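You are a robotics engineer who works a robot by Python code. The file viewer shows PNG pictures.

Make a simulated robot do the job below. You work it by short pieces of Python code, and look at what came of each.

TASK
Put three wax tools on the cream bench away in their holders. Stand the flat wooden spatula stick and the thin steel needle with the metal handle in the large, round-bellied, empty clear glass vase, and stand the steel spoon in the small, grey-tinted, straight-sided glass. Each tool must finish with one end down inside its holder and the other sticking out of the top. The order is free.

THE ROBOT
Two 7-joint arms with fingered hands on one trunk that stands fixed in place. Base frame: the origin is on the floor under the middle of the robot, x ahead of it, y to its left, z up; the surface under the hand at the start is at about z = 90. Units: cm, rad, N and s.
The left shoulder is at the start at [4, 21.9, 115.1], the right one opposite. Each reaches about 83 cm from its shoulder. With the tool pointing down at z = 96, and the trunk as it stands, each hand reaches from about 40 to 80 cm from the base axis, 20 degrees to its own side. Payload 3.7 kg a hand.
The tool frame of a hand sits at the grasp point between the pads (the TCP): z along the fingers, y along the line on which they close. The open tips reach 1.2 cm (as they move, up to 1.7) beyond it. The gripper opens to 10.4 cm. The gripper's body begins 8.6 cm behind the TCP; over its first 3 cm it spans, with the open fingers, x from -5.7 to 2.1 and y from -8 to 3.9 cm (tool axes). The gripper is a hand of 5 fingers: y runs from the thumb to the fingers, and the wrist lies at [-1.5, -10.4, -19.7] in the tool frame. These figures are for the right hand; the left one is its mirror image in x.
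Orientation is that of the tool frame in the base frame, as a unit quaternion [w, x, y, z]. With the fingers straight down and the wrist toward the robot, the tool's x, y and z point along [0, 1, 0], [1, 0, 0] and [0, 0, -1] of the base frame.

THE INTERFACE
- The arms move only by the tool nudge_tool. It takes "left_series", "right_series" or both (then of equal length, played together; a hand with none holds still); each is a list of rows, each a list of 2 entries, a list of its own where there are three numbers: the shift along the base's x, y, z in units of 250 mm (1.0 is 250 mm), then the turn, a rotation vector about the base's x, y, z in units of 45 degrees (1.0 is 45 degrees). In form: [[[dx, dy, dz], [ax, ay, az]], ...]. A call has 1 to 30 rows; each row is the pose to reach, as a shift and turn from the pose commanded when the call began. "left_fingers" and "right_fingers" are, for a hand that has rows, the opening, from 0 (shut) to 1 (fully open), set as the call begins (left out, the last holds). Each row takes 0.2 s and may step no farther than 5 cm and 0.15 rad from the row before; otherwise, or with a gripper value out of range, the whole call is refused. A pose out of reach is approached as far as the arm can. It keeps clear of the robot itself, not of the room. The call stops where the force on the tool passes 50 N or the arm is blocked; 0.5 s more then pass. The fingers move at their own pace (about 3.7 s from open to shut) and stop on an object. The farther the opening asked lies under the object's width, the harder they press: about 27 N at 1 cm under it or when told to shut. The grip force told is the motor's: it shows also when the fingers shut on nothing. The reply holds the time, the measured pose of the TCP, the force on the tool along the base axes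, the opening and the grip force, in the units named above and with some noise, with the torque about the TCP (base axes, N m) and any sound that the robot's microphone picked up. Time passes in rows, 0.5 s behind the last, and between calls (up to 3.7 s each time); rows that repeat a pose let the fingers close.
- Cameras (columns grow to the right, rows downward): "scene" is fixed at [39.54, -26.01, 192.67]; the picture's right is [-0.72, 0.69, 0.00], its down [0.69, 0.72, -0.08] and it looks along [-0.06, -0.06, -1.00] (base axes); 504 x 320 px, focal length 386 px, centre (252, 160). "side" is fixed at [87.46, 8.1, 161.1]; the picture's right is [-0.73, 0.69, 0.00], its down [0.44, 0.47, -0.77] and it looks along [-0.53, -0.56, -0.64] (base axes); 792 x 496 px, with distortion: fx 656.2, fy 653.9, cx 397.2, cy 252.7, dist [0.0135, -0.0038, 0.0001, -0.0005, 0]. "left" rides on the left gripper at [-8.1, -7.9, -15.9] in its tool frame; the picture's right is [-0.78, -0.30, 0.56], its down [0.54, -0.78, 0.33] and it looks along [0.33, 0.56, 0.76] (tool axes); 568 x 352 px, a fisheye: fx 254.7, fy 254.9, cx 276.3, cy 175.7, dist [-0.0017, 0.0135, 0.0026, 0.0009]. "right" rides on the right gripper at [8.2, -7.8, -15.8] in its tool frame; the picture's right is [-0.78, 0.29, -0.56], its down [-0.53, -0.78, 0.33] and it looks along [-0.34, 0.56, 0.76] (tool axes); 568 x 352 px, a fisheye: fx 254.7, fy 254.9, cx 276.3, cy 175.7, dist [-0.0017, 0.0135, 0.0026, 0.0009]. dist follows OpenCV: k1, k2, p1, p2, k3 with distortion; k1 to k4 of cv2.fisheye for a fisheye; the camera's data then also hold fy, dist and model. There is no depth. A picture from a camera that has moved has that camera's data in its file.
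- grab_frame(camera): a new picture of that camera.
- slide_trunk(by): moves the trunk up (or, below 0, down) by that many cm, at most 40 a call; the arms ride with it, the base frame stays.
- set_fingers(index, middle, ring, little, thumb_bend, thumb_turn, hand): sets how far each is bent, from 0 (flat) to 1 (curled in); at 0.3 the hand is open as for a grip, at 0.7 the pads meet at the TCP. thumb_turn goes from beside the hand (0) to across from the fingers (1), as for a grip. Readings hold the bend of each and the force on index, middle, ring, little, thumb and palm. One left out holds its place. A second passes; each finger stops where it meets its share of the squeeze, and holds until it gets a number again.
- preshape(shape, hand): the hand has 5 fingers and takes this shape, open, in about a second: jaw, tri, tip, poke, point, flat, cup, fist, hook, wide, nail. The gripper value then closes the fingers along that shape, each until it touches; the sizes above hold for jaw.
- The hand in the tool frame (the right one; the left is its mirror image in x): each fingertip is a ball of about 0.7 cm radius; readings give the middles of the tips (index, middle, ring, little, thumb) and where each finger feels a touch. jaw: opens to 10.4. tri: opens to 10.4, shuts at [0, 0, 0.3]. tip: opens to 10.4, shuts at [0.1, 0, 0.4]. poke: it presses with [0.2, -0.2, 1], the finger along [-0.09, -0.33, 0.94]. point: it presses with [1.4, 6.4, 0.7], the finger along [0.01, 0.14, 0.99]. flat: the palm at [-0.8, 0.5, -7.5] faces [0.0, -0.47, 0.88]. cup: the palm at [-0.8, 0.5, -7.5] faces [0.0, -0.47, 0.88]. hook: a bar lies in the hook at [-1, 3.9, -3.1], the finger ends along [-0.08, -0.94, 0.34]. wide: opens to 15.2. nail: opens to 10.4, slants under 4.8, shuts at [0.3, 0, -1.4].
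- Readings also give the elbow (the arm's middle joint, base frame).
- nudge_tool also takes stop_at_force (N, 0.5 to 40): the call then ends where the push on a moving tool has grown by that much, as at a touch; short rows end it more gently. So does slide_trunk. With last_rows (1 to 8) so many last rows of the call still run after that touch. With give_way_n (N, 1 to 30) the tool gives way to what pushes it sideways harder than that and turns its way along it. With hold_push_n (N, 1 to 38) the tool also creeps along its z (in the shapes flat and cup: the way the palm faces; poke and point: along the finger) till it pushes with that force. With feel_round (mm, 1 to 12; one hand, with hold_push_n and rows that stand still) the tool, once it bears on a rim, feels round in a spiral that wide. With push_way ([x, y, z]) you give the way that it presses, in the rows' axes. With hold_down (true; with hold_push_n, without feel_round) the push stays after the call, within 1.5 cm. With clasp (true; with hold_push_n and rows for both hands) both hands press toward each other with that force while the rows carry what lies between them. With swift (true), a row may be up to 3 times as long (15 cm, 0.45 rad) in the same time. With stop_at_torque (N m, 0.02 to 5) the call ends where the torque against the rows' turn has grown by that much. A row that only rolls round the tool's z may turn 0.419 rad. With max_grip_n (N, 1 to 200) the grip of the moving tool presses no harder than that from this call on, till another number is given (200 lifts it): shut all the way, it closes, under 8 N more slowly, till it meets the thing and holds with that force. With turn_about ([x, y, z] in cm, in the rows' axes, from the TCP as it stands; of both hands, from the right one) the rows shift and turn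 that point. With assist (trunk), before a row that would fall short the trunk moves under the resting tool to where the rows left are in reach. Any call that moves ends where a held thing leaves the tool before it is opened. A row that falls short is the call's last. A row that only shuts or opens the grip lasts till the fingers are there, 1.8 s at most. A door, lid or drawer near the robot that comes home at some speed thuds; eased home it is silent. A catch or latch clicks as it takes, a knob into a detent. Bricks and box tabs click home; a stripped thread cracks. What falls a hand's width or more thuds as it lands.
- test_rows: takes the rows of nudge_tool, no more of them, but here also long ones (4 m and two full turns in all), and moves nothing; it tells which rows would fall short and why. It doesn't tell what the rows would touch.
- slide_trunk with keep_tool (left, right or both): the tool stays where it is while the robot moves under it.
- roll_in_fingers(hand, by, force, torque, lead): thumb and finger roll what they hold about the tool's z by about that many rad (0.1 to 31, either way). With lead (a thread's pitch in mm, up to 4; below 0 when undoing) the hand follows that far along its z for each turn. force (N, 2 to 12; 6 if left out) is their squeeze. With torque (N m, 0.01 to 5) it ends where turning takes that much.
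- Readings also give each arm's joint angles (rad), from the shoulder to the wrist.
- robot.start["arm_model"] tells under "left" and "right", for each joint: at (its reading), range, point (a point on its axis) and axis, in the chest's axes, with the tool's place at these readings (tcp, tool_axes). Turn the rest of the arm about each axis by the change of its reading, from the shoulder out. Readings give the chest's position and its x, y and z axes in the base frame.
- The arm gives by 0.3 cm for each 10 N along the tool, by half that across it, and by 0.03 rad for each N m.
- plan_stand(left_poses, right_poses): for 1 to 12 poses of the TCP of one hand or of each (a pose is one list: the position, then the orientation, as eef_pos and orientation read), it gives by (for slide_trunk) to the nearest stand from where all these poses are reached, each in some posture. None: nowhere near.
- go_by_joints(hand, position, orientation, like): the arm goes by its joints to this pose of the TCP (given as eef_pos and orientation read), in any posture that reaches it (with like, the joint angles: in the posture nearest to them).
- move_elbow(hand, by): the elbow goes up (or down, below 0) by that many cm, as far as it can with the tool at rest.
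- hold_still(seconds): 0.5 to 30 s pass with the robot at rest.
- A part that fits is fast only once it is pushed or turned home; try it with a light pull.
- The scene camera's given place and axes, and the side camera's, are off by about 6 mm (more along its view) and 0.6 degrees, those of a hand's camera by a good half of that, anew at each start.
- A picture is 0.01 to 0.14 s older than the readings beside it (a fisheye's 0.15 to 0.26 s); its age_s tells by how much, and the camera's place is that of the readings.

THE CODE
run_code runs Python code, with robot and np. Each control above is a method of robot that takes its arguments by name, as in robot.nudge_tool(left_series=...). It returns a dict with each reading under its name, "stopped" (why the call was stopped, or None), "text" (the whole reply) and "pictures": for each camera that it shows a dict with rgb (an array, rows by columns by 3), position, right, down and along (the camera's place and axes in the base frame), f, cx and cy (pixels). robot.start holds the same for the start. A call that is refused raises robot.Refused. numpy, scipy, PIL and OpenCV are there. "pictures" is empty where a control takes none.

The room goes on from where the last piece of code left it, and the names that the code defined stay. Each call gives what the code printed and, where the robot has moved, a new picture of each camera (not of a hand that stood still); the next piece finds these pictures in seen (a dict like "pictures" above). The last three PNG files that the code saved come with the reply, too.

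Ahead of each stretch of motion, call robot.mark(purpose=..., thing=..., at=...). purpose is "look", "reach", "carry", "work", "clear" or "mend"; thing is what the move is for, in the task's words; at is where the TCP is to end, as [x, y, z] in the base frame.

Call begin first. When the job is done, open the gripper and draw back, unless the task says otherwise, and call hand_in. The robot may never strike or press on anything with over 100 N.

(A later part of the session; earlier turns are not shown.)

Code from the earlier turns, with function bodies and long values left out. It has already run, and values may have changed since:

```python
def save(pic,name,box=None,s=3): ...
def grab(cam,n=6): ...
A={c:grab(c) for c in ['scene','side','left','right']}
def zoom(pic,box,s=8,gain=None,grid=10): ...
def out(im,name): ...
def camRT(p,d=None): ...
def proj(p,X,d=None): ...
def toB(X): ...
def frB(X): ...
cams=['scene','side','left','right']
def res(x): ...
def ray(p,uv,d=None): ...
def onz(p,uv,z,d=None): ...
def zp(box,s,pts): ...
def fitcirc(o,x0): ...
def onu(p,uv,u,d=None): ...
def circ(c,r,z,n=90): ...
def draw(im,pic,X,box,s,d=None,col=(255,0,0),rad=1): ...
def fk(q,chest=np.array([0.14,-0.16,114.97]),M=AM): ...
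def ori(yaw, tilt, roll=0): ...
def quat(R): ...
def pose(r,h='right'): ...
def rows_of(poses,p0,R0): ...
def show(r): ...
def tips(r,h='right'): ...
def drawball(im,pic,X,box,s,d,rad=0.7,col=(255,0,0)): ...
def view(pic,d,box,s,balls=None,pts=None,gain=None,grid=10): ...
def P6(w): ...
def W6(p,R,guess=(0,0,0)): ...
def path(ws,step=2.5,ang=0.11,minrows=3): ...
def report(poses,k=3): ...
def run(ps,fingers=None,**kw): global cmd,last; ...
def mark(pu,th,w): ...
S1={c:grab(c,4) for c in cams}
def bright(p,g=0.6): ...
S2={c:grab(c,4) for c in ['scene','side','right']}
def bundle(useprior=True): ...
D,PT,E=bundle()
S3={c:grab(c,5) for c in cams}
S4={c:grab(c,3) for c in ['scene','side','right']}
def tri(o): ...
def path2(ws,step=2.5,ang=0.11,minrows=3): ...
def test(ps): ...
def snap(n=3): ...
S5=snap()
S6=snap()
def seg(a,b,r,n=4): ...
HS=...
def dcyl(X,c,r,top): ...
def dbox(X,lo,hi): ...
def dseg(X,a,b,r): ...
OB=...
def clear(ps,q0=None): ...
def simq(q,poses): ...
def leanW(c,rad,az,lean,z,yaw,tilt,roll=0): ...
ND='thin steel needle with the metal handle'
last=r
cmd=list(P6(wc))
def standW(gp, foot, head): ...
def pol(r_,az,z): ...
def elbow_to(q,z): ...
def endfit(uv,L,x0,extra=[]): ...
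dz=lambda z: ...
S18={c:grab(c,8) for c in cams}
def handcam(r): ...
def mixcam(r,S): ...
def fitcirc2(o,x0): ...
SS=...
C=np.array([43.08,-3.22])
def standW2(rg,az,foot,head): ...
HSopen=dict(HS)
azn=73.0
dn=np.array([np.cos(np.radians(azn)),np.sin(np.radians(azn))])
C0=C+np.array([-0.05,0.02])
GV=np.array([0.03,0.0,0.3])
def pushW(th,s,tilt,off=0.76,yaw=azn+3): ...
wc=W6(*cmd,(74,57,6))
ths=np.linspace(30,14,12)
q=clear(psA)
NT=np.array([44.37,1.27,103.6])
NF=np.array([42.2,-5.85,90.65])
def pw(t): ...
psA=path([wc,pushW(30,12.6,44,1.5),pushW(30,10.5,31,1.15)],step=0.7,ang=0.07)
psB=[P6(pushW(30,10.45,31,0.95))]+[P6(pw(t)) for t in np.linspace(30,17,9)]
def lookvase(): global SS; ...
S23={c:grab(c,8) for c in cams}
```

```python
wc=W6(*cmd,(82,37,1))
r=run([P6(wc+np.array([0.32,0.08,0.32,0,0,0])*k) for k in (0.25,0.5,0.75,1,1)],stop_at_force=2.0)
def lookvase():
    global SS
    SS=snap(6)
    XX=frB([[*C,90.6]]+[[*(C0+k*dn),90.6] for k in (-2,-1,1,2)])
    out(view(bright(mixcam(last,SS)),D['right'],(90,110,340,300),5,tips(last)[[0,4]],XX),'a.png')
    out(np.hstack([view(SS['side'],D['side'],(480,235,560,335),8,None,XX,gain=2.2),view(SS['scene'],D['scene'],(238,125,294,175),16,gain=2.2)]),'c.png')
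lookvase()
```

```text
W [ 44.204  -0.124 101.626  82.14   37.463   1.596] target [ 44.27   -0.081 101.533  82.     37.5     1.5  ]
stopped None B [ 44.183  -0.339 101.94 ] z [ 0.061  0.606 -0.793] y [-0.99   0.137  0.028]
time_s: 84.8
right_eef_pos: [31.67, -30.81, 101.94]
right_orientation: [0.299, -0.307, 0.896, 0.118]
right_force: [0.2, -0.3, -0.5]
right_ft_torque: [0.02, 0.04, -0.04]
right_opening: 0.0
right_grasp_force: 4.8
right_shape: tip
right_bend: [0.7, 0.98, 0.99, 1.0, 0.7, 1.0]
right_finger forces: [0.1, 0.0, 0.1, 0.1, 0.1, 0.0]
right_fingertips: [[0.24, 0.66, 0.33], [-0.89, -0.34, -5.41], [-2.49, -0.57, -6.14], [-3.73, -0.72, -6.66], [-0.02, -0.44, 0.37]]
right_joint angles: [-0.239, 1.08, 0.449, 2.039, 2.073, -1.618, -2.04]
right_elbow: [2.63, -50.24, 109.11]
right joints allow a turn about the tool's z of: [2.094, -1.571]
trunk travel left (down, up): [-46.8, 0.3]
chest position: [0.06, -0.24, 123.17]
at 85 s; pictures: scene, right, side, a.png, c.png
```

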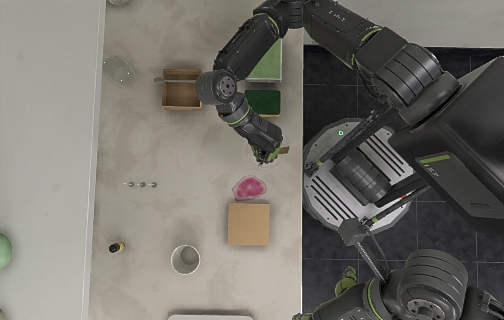

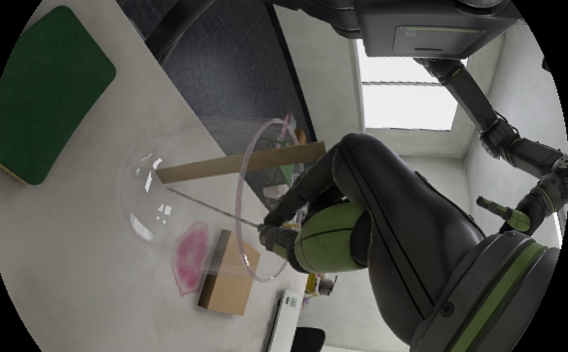

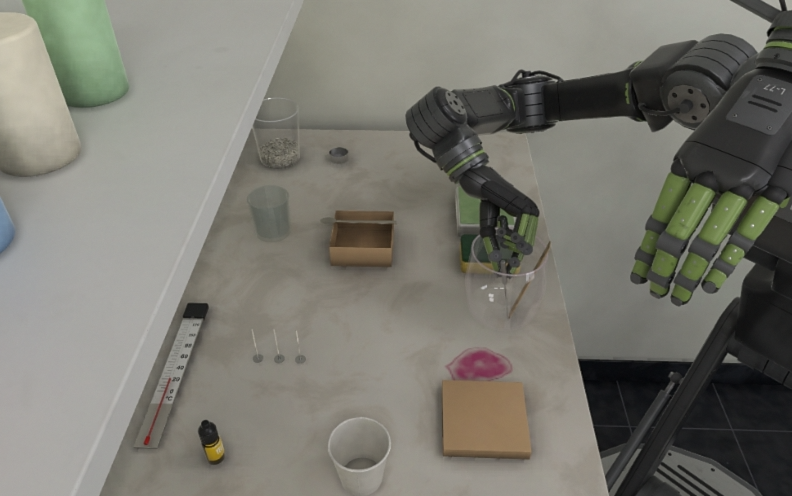

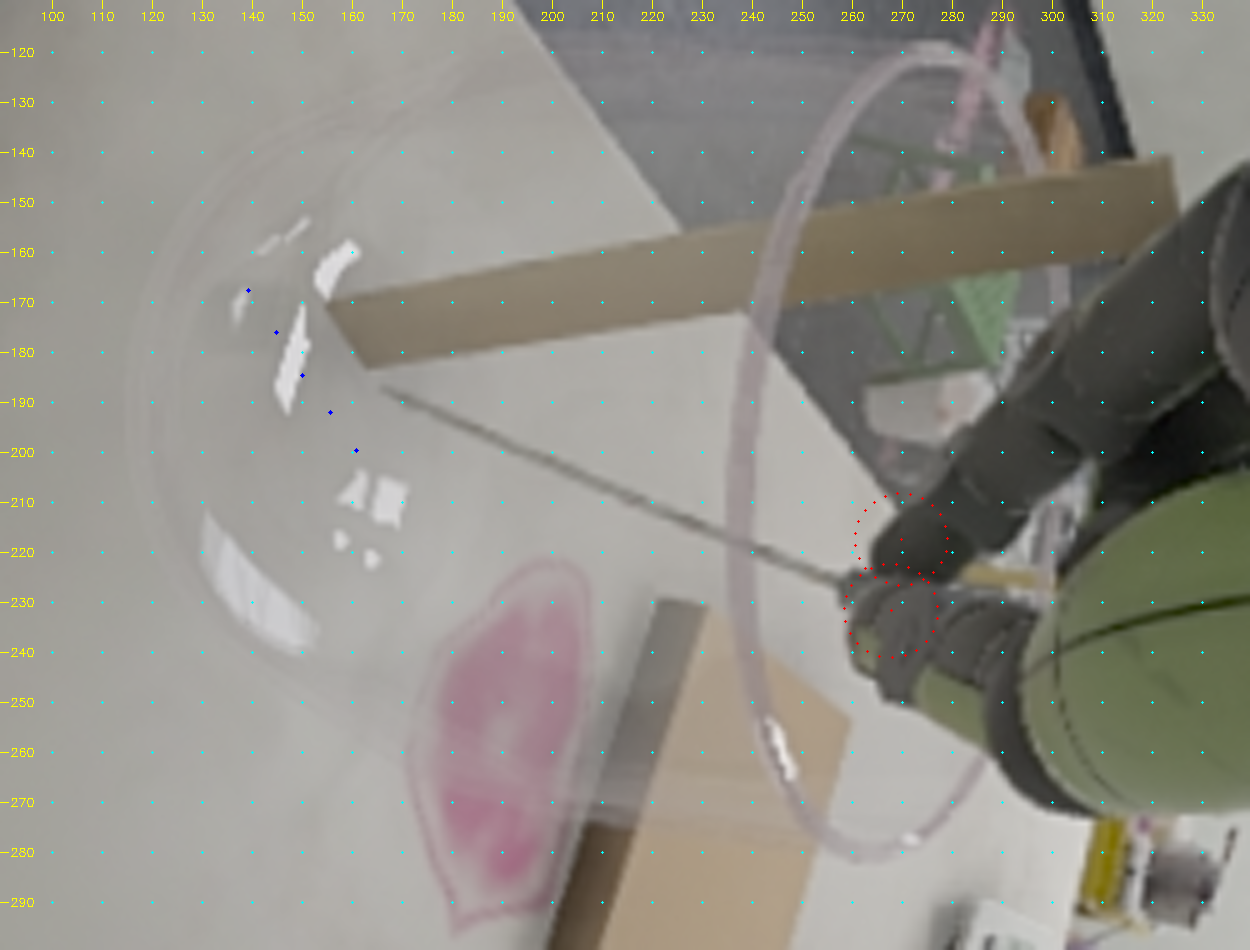

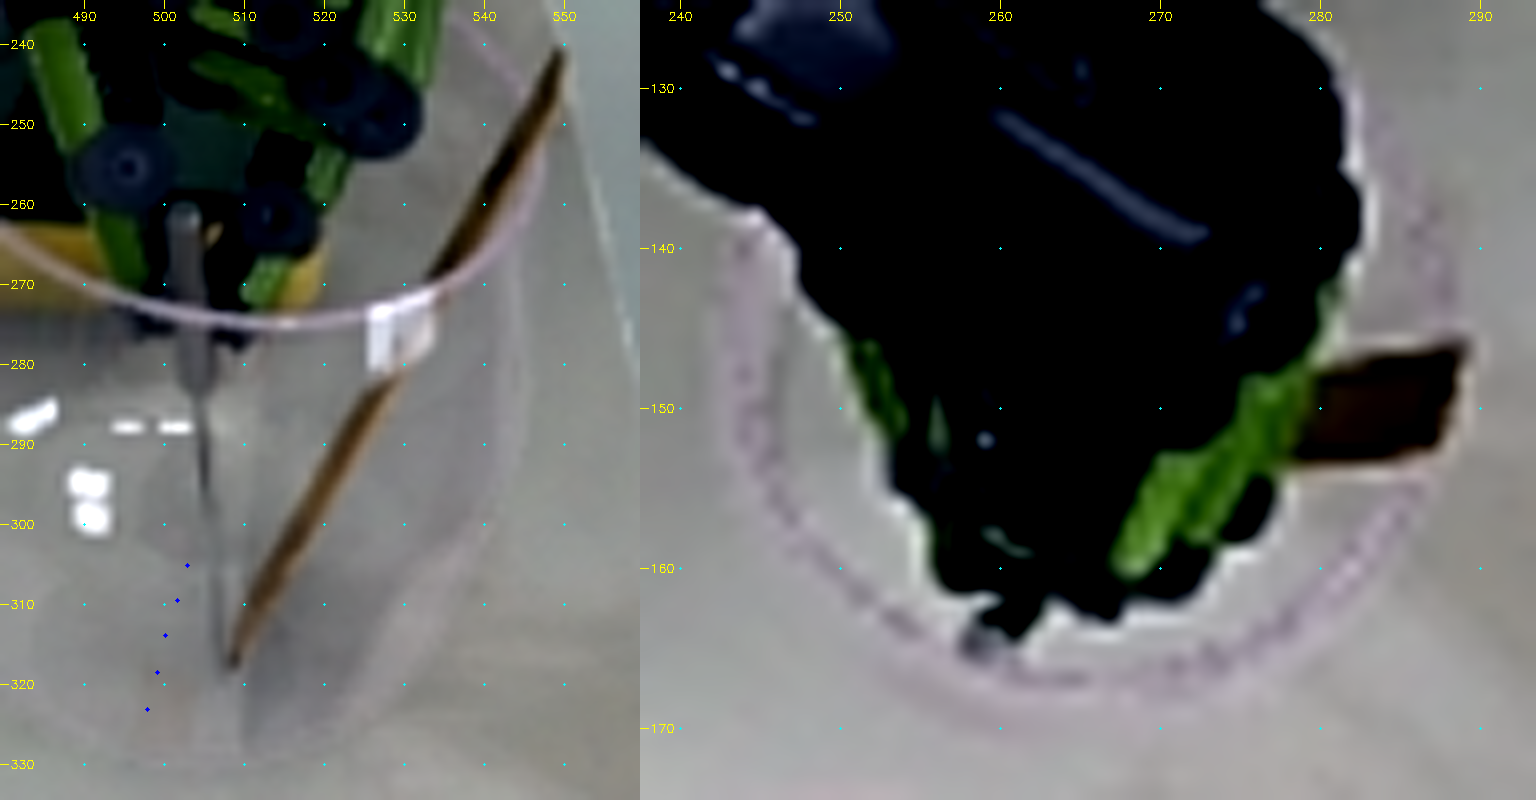

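```python
S24=SS; r24=last
ft=tri([(S24['side'],(507.2,322),D['side']),(mixcam(r24,S24),(166,187),D['right'])])
print(toB(onz(mixcam(r24,S24),(166,187),90.62,D['right'])),toB(onz(mixcam(r24,S24),(162.7,183),90.6,D['right'])),toB(onz(S24['side'],(508.5,318),90.6,D['side'])))
p,R=cmd; g0=toB(p+R@GV); r0=np.linalg.norm(g0[:2]-C); a0=np.degrees(np.arctan2(*(g0[:2]-C)[::-1])); print(g0,r0,a0)
def arcW(k,da=37,roll=13):
    R=ori(82+da*k,37.5,1.5+(roll-1.5)*min(1,1.5*k)); X=frB(pol(r0+0.04*k,a0+da*k,g0[2]+0.2*k)); return W6(X-R@GV,R,(90,37,0))
ps=[P6(arcW(k)) for k in np.linspace(0,1,13)[1:]]
clear(ps)
```

```text
tri [42.292 -1.407 90.732] res [-0.3  0.1  0.1 -0.2]
[42.269 -1.316 90.62 ] [42.152 -1.89  90.6  ] [41.927 -2.383 90.6  ]
[ 44.264  -0.137 101.591] 3.3026909093510923 68.99024243329498
{'vase': (0.5, 'thumb', 7), 'spat': (1.6, 'curl', 0)}
 qmin [-0.198  1.103 -0.641  1.695  2.115 -1.95  -2.44 ] qmax [ 0.651  1.208  0.389  1.987  2.35  -1.646 -2.09 ] elbow end [ 44.656 -27.977 114.153]
at 85 s; pictures: none, as the robot has not moved
```

```python
mark('mend',ND,arcW(1))
r=run(ps+[ps[-1]],stop_at_force=2.0)
lookvase(); S25=SS; r25=r
```

```text
W [ 42.134   0.06  101.854 119.04   37.351  13.106] target [ 42.122   0.037 101.735 119.     37.5    13.   ]
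stopped None B [ 42.3    -0.093 102.16 ] z [-0.452  0.443 -0.774] y [-0.852 -0.473  0.227]
time_s: 88.0
right_eef_pos: [30.48, -29.33, 102.16]
right_orientation: [0.186, -0.546, 0.768, 0.28]
right_force: [0.4, 0.7, -0.8]
right_ft_torque: [-0.01, -0.04, 0.0]
right_opening: 0.0
right_grasp_force: 3.0
right_shape: tip
right_bend: [0.69, 1.0, 1.0, 1.0, 0.7, 1.0]
right_finger forces: [0.1, 0.0, 0.1, 0.0, 0.0, 0.1]
right_fingertips: [[0.24, 0.66, 0.33], [-0.79, -0.25, -5.87], [-2.52, -0.42, -6.48], [-3.72, -0.62, -7.05], [-0.02, -0.44, 0.37]]
right_joint angles: [0.531, 1.127, -0.44, 1.705, 2.3, -2.018, -2.356]
right_elbow: [12.66, -50.31, 111.54]
right joints allow a turn about the tool's z of: [1.047, -0.698]
trunk travel left (down, up): [-46.8, 0.3]
chest position: [0.29, -0.19, 123.19]
at 88 s; pictures: scene, right, side, a.png, c.png
```

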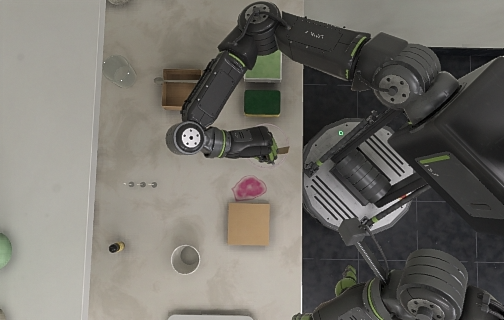

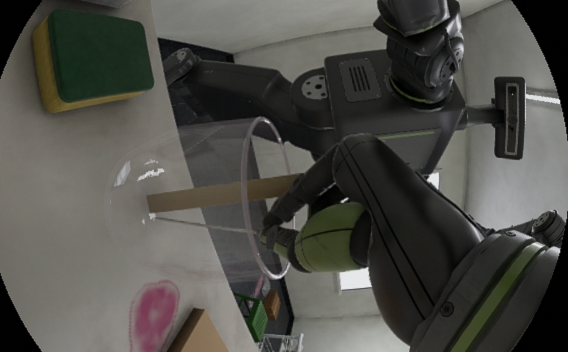

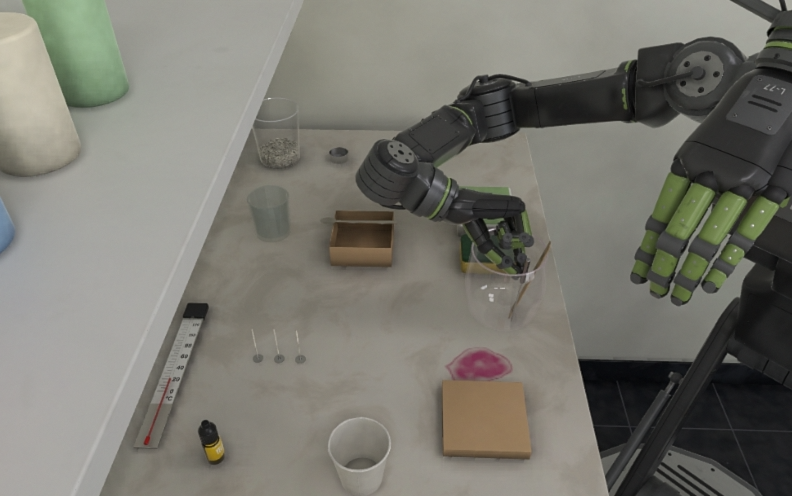

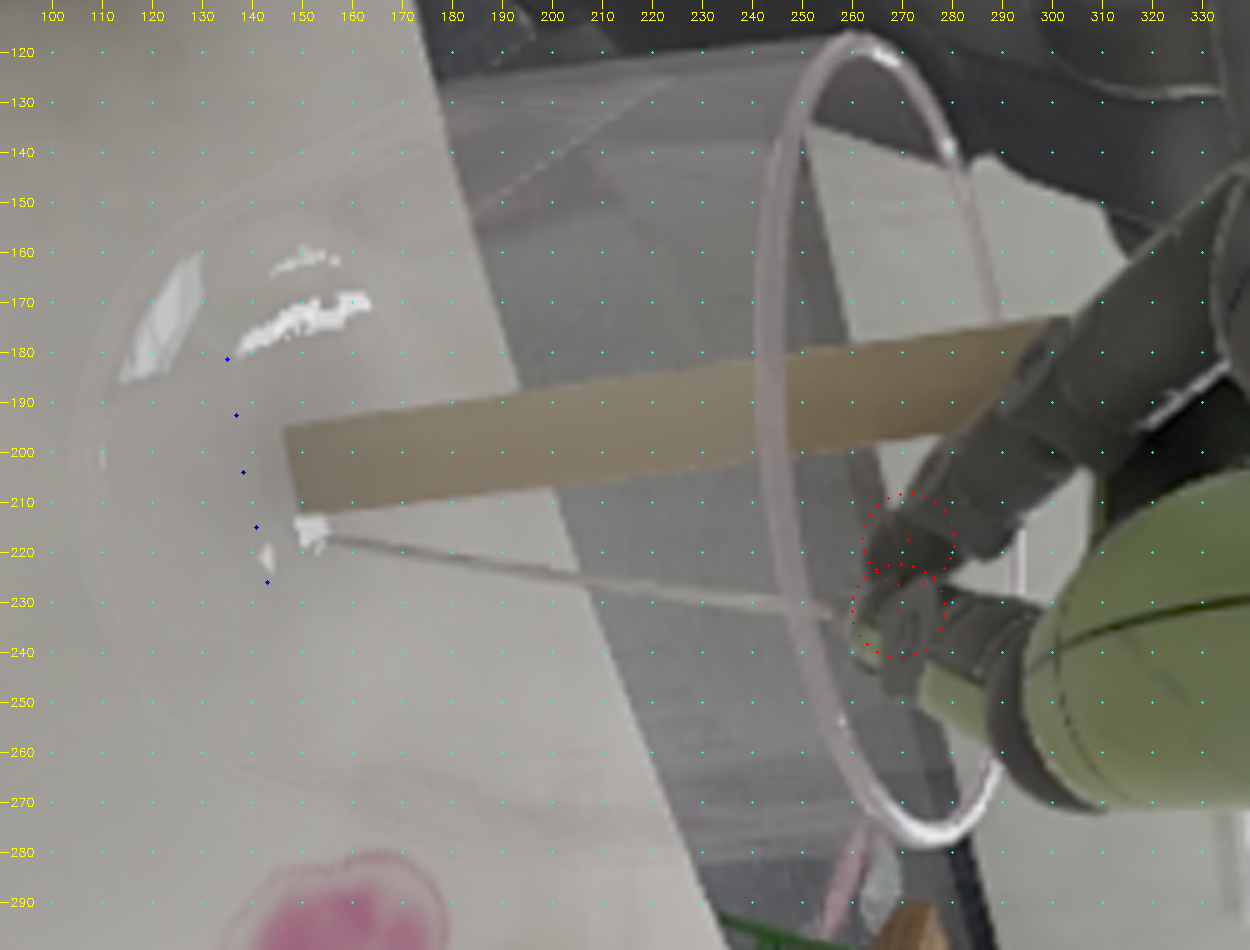

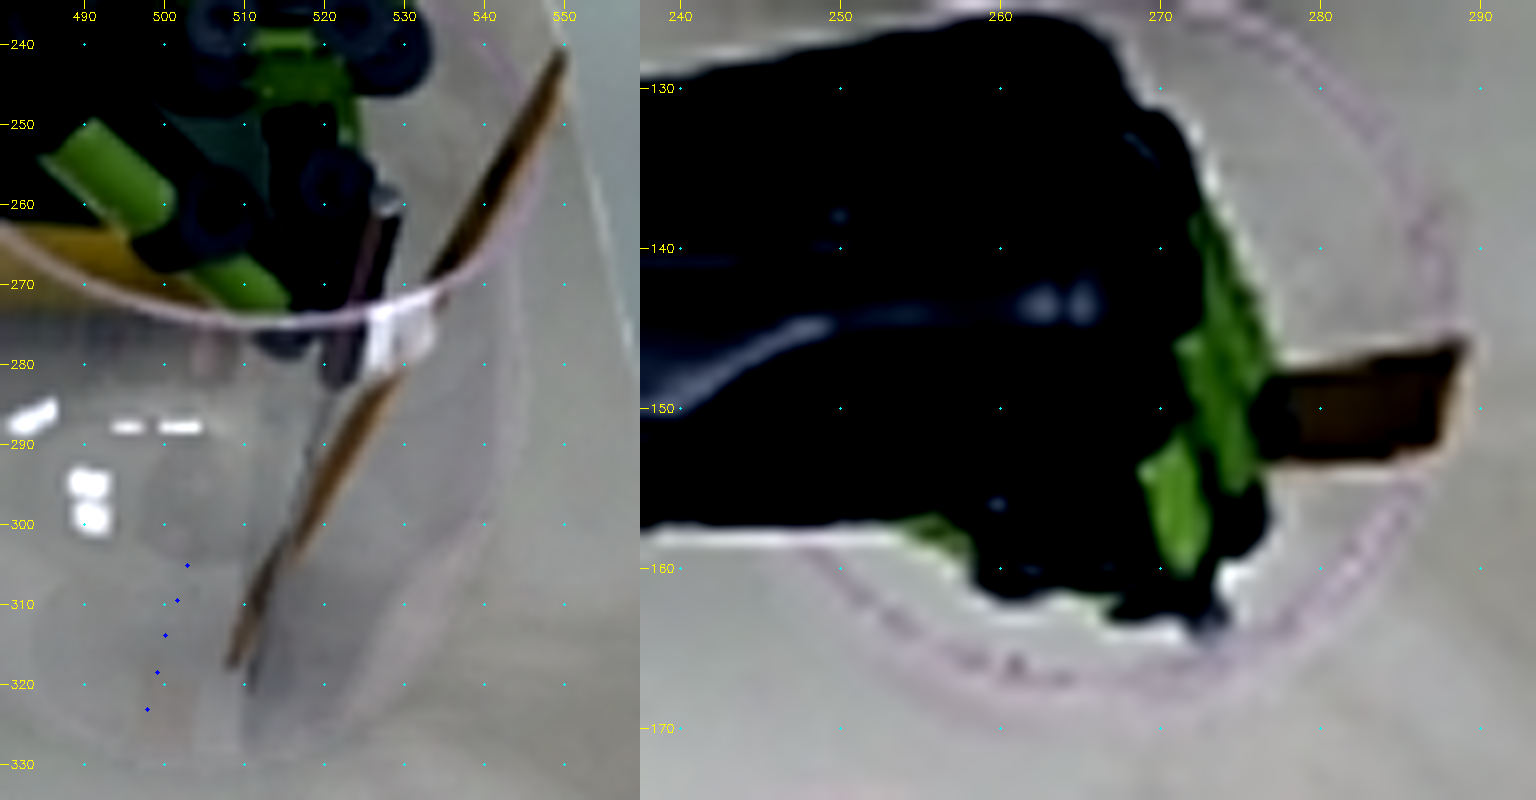

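```python
ft=toB(tri([(S25['side'],(510.7,321.5),D['side']),(mixcam(r25,S25),(152,216.5),D['right'])]))
tp=toB(tri([(S25['side'],(528,259.3),D['side']),(S25['scene'],(273.2,163.3),D['scene'])]))
azf=lambda X:np.degrees(np.arctan2(*(X[:2]-C)[::-1]))
print(azf(ft),np.linalg.norm(ft[:2]-C),azf(tp),np.linalg.norm(tp[:2]-C))
def arc2(k):
    R=ori(119+9*k,37.5,13-4*k); X=frB(pol(r0+0.04-0.03*k,a0+37+14*k,g0[2]+0.2+0.1*k)); return W6(X-R@GV,R,(120,37,10))
ps=[P6(arc2(k)) for k in np.linspace(0,1,6)[1:]]
clear(ps); test(ps)
```

```text
tri [41.932 -1.411 90.595] res [-1.5  1.2  0.9 -0.9]
  tri [ 41.365   1.162 105.193] res [-0.2 -0.   0.3  0.1]
122.39730544421883 2.1419767726818906 111.36974262173952 4.705740911949604
{'vase': (0.7, 'thumb', 0), 'spat': (1.0, 'index', 4)}
 qmin [ 0.569  1.145 -0.677  1.703  2.297 -2.018 -2.511] qmax [ 0.71   1.183 -0.496  1.738  2.303 -2.018 -2.398] elbow end [ 45.127 -27.051 114.058]
every row is in reach
right fingertips at the last pose, as now bent (base frame): [[29.1, -28.8, 101.9], [30.4, -32.0, 107.3], [31.0, -31.1, 108.7], [31.4, -30.5, 109.9], [30.2, -28.8, 101.9]]
at 88 s; pictures: scene, side
```

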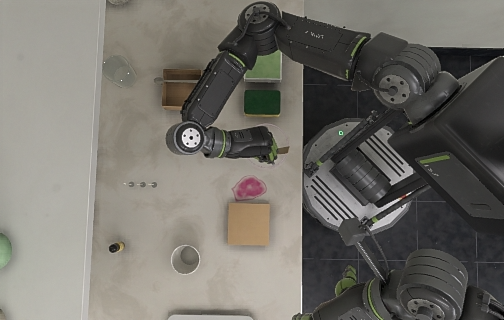

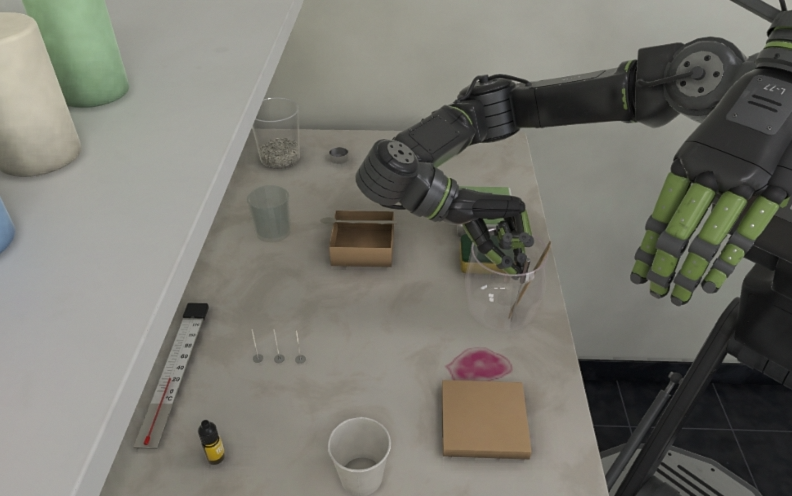

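```python
we=arc2(1); inw=np.r_[-np.cos(np.radians(124)),-np.sin(np.radians(124)),0,0,0,0]
mark('mend',ND,we+0.3*inw)
r=run(ps+[P6(we+inw*k) for k in (0.05,0.17,0.3,0.3)],stop_at_force=2.0)
lookvase(); S26=SS; r26=r
```

```text
W [ 41.596  -0.422 101.81  127.933  37.525   8.846] target [ 41.551  -0.56  101.834 128.     37.5     9.   ]
stopped None B [ 41.767  -0.563 102.12 ] z [-0.471  0.405 -0.784] y [-0.779 -0.607  0.154]
time_s: 90.0
right_eef_pos: [29.77, -29.3, 102.12]
right_orientation: [0.189, -0.614, 0.717, 0.269]
right_force: [-0.3, 0.5, -0.1]
right_ft_torque: [0.0, -0.04, 0.01]
right_opening: 0.09
right_grasp_force: 3.2
right_shape: tip
right_bend: [0.7, 0.97, 0.99, 1.0, 0.71, 1.0]
right_finger forces: [0.0, 0.1, 0.0, 0.0, 0.1, 0.0]
right_fingertips: [[0.24, 0.66, 0.33], [-0.89, -0.33, -5.37], [-2.51, -0.6, -6.09], [-3.71, -0.67, -6.75], [0.03, -0.54, 0.26]]
right_joint angles: [0.731, 1.194, -0.703, 1.745, 2.304, -2.007, -2.515]
right_elbow: [13.61, -51.03, 114.38]
right joints allow a turn about the tool's z of: [1.222, -0.524]
trunk travel left (down, up): [-46.8, 0.3]
chest position: [0.18, -0.32, 123.05]
at 90 s; pictures: scene, right, side, a.png, c.png
```

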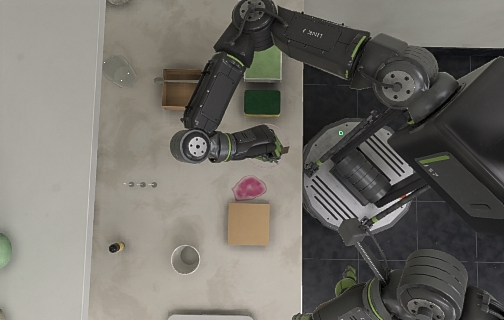

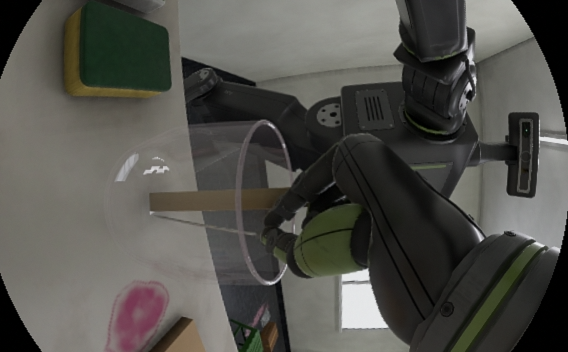

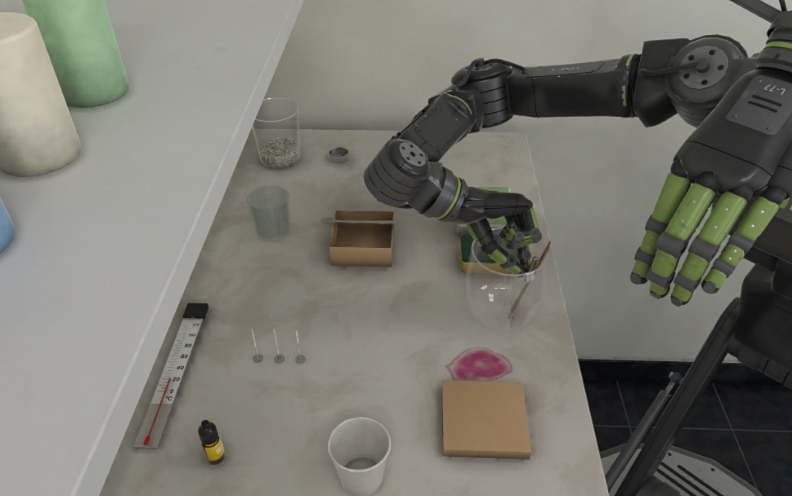

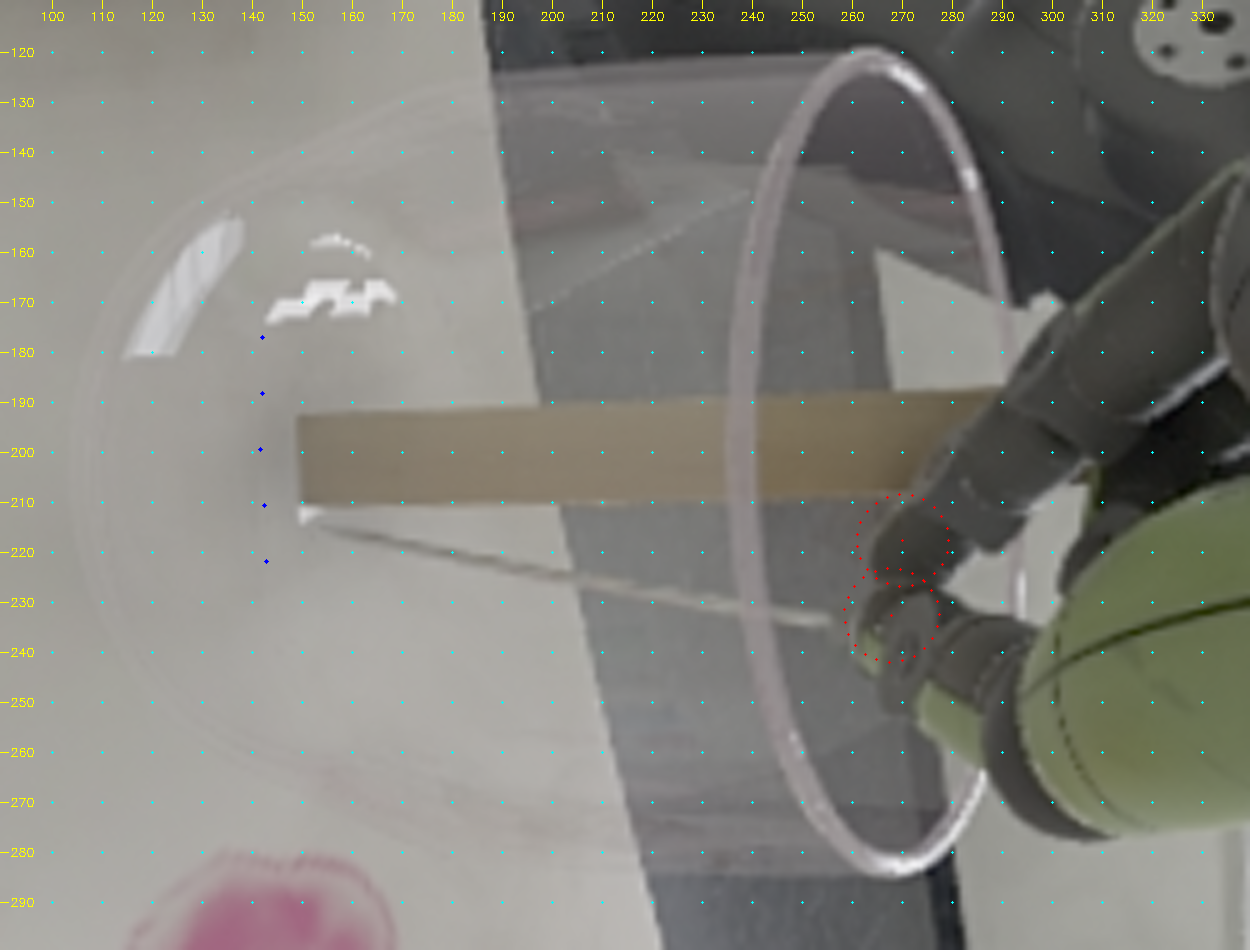

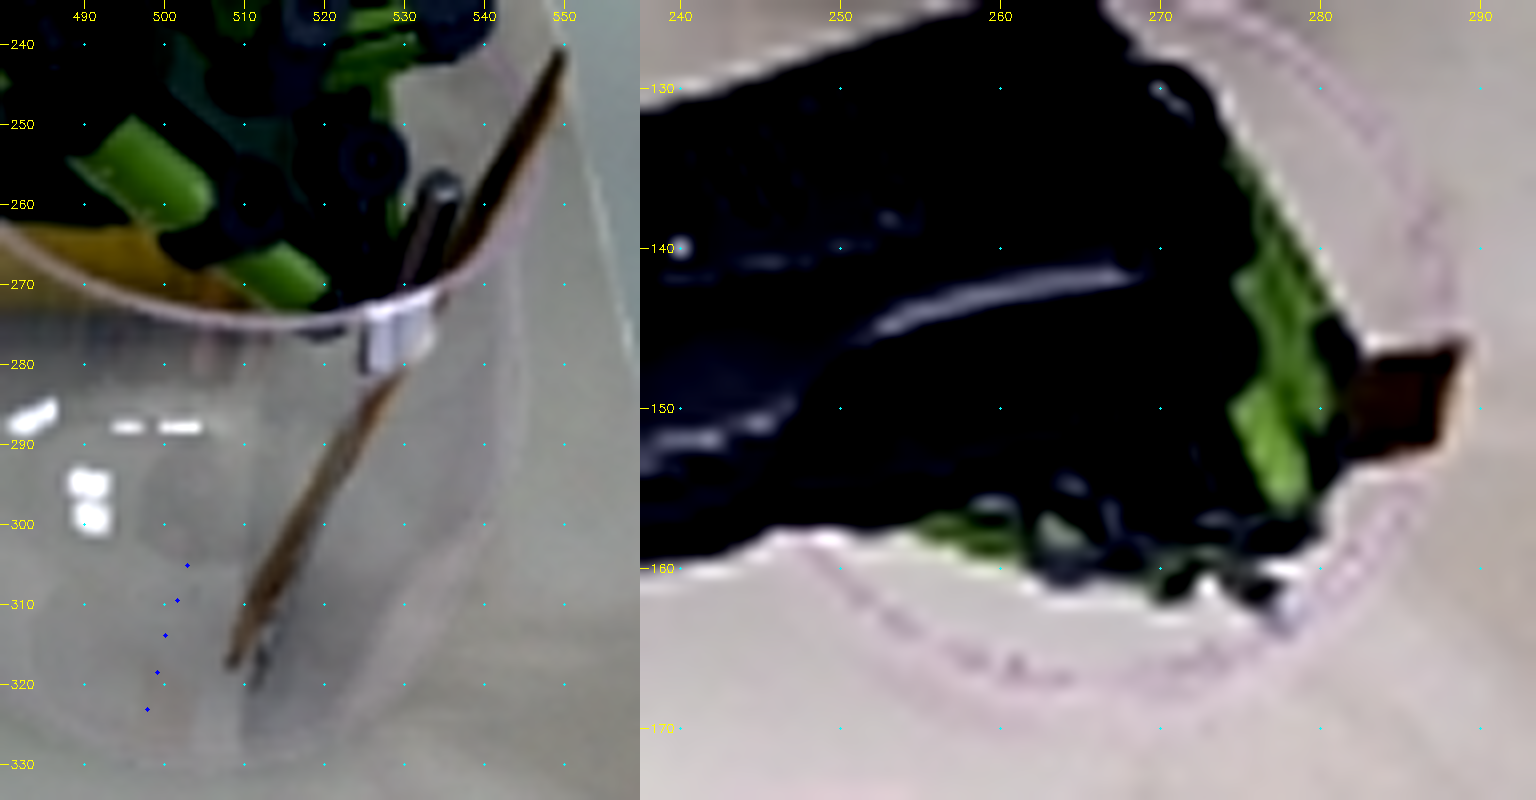

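```python
OB['needle']=lambda X:dseg(X,(41.75,-1.45,90.6),(40.35,1.0,105.3),.35)
wc=W6(*cmd,(128,37,9)); we=(44.6,-4.2,108,112,35,3)
ps=path([wc,(42.2,-1.4,102.7,126,37,8),we],step=1.2,ang=0.08); clear(ps)
mark('clear',ND,we)
r=run(ps)
lookvase(); S27=SS; r27=r
```

```text
{'vase': (1.4, 'thumb', 0), 'spat': (1.3, 'index', 0), 'needle': (0.7, 'index', 0)}
 qmin [ 0.721  1.214 -0.712  1.737  2.309 -2.007 -2.536] qmax [ 0.734  1.508 -0.625  1.801  2.447 -1.869 -2.494] elbow end [ 42.332 -33.467 121.727]
W [ 44.665  -4.096 108.087 112.127  34.914   2.994] target [ 44.601  -4.2   108.    112.     35.      3.   ]
stopped None B [ 44.757  -4.276 108.41 ] z [-0.255  0.514 -0.819] y [-0.925 -0.376  0.052]
time_s: 92.3
right_eef_pos: [29.36, -34.05, 108.41]
right_orientation: [0.234, -0.529, 0.793, 0.189]
right_force: [-0.2, -0.1, -0.2]
right_ft_torque: [0.0, -0.01, 0.0]
right_opening: 0.09
right_grasp_force: 3.1
right_shape: tip
right_bend: [0.7, 0.97, 0.99, 1.0, 0.71, 1.0]
right_finger forces: [0.0, 0.0, 0.0, 0.0, 0.1, 0.1]
right_fingertips: [[0.24, 0.66, 0.33], [-0.89, -0.33, -5.37], [-2.51, -0.6, -6.09], [-3.71, -0.67, -6.75], [0.03, -0.54, 0.26]]
right_joint angles: [0.703, 1.496, -0.592, 1.81, 2.445, -1.873, -2.471]
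right_elbow: [7.21, -53.33, 121.33]
right joints allow a turn about the tool's z of: [3.142, -0.698]
trunk travel left (down, up): [-46.8, 0.3]
chest position: [0.14, -0.34, 123.06]
at 92 s; pictures: scene, right, side, a.png, c.png
```

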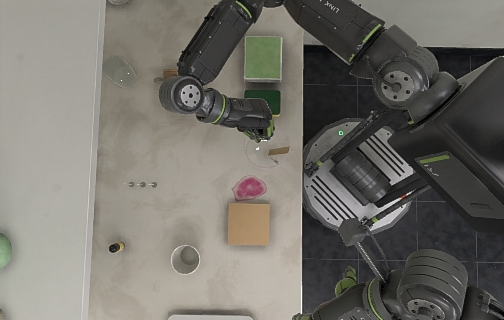

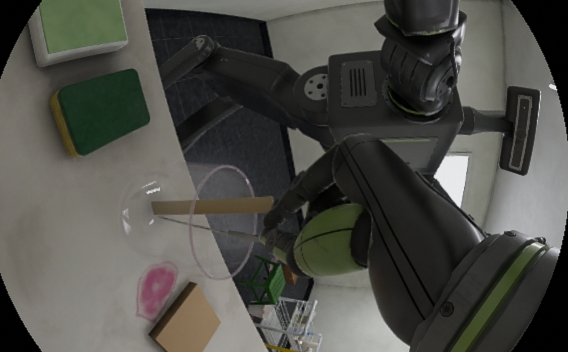

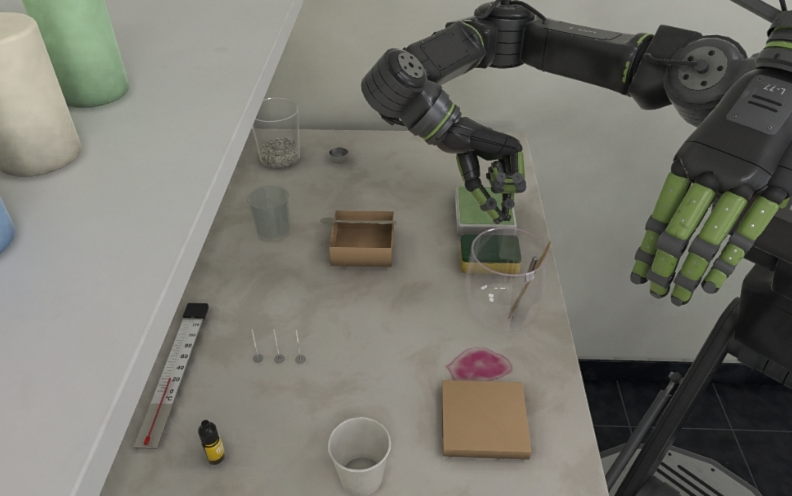

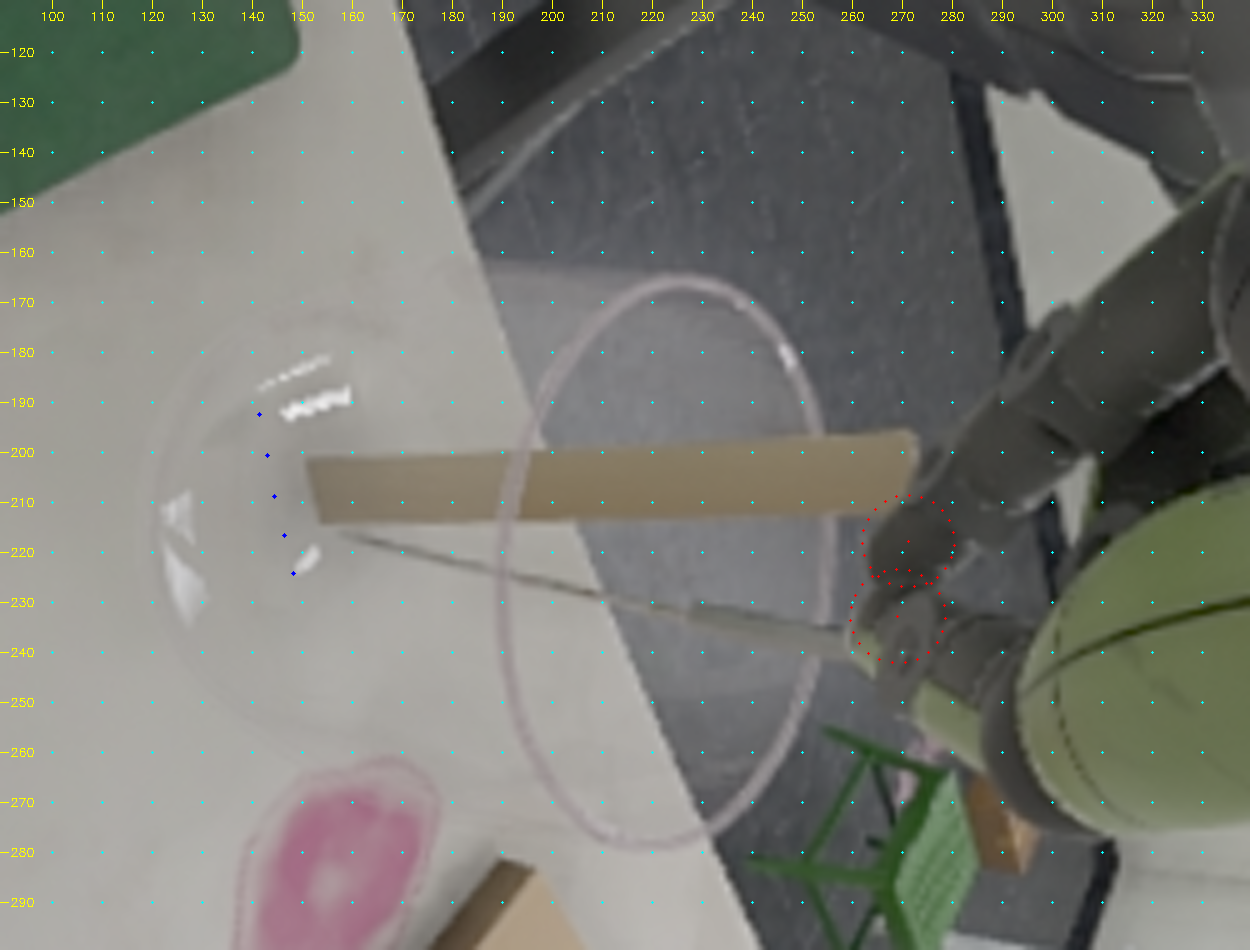

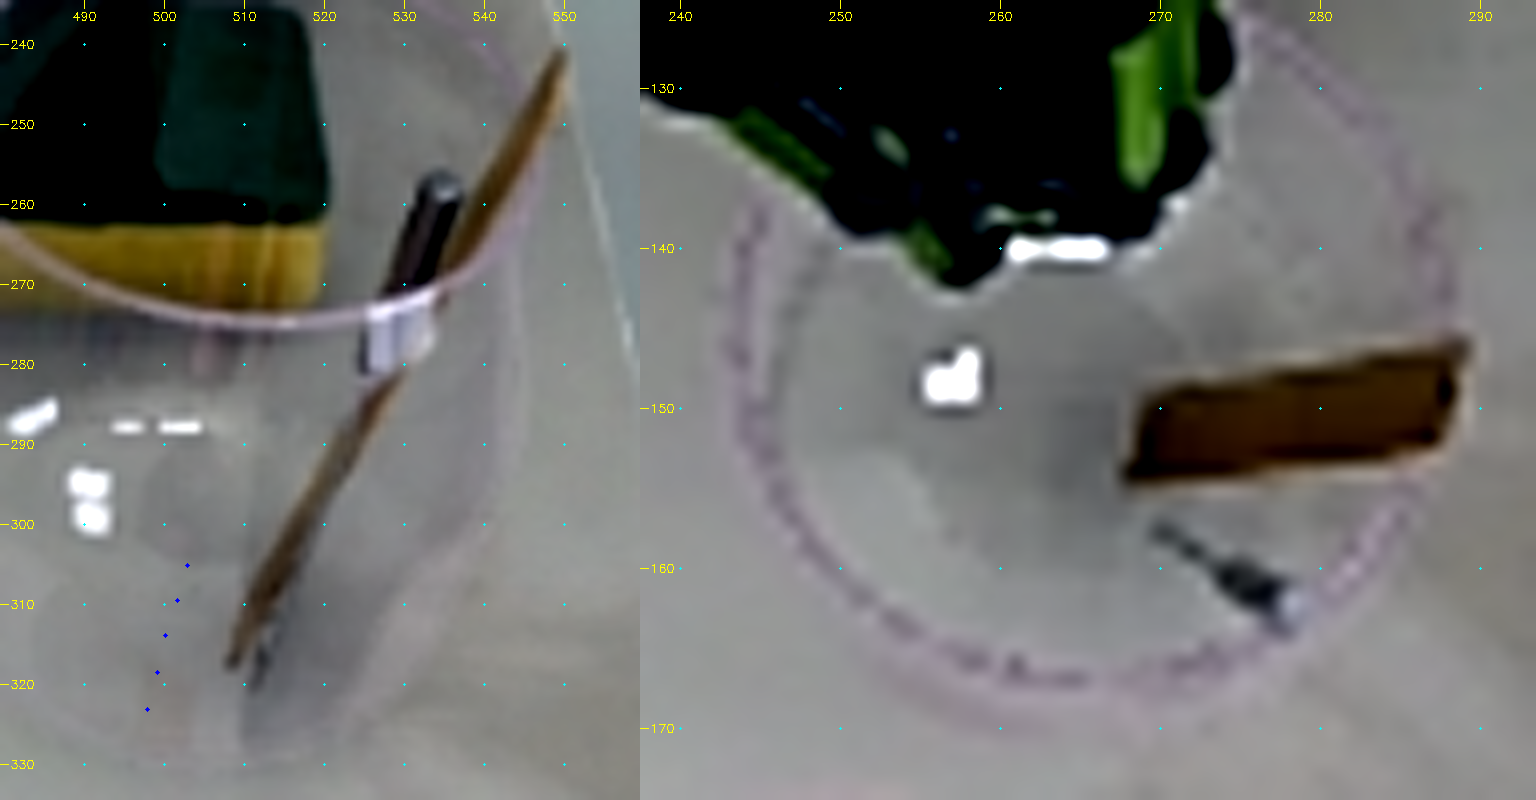

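```python
for n in ['bx_fr','bx_nr','bx_nl','bx_fl','so_t','so_c','so_h']: print(n,toB(PT[n]))
glass=fitcirc({'side':zp((235,170),8,[(98,238),(280,124),(429,195),(240,313),(150,160),(380,265),(135,290)]),
 'scene':zp((95,45),7,[(150,71),(66,115),(50,180),(238,165),(200,232),(200,90)])},[42,-75,98,3])
M={c:dict(A[c],rgb=np.mean([S_[c]['rgb'] for S_ in (S1,S2,S3,S4,S5,S6)],0)) for c in ('scene','side')}
out(view(M['side'],D['side'],(310,200,410,250),14,gain=2),'a.png'); out(view(M['scene'],D['scene'],(145,60,215,115),18,gain=2),'b.png')
HSshut=dict(HS); HS=dict(HSopen)
bx=[toB(PT[n]) for n in ['bx_fr','bx_nr','bx_nl','bx_fl']]
def dwall(X):
    return min(np.hypot(dseg(np.r_[X[:2],0],np.r_[bx[i][:2],0],np.r_[bx[(i+1)%4][:2],0],0),max(X[2]-94.05,0)) for i in range(4))-0.2
OB['box']=dwall
for tilt in (15,22,30):
  for roll in (-42,-50):
    for u in (62.3,63,63.7):
        p,R=P6((u,-21.5,94.15,-1,tilt,roll))
        print(tilt,roll,u,sorted((round(dwall(toB(p+R@c))-r_,2),k) for k,l in HS.items() for c,r_ in l)[0])
```

```text
bx_fr [ 69.468 -24.815  94.052]
bx_nr [ 59.41  -24.649  93.983]
bx_nl [ 59.524 -14.507  94.204]
bx_fl [ 69.614 -14.731  94.209]
so_t [ 71.791 -21.558  94.373]
so_c [ 70.474 -21.626  94.315]
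so_h [ 58.874 -21.388  94.167]
[ 41.761 -73.009  97.585   3.39 ] [ 80.663 -23.829  97.585] 0.20637814588665337
15 -42 62.3 (np.float64(0.35), 'index')
15 -42 63 (np.float64(0.99), 'index')
15 -42 63.7 (np.float64(1.01), 'index')
15 -50 62.3 (np.float64(0.15), 'index')
15 -50 63 (np.float64(0.35), 'index')
15 -50 63.7 (np.float64(0.35), 'index')
22 -42 62.3 (np.float64(-0.11), 'index')
22 -42 63 (np.float64(0.52), 'index')
22 -42 63.7 (np.float64(1.09), 'index')
22 -50 62.3 (np.float64(-0.3), 'index')
22 -50 63 (np.float64(0.1), 'index')
22 -50 63.7 (np.float64(0.32), 'index')
30 -42 62.3 (np.float64(-0.62), 'index')
30 -42 63 (np.float64(-0.0), 'index')
30 -42 63.7 (np.float64(0.53), 'index')
30 -50 62.3 (np.float64(-0.77), 'index')
30 -50 63 (np.float64(-0.36), 'index')
30 -50 63.7 (np.float64(-0.15), 'index')
at 92 s; pictures: a.png, b.png
```

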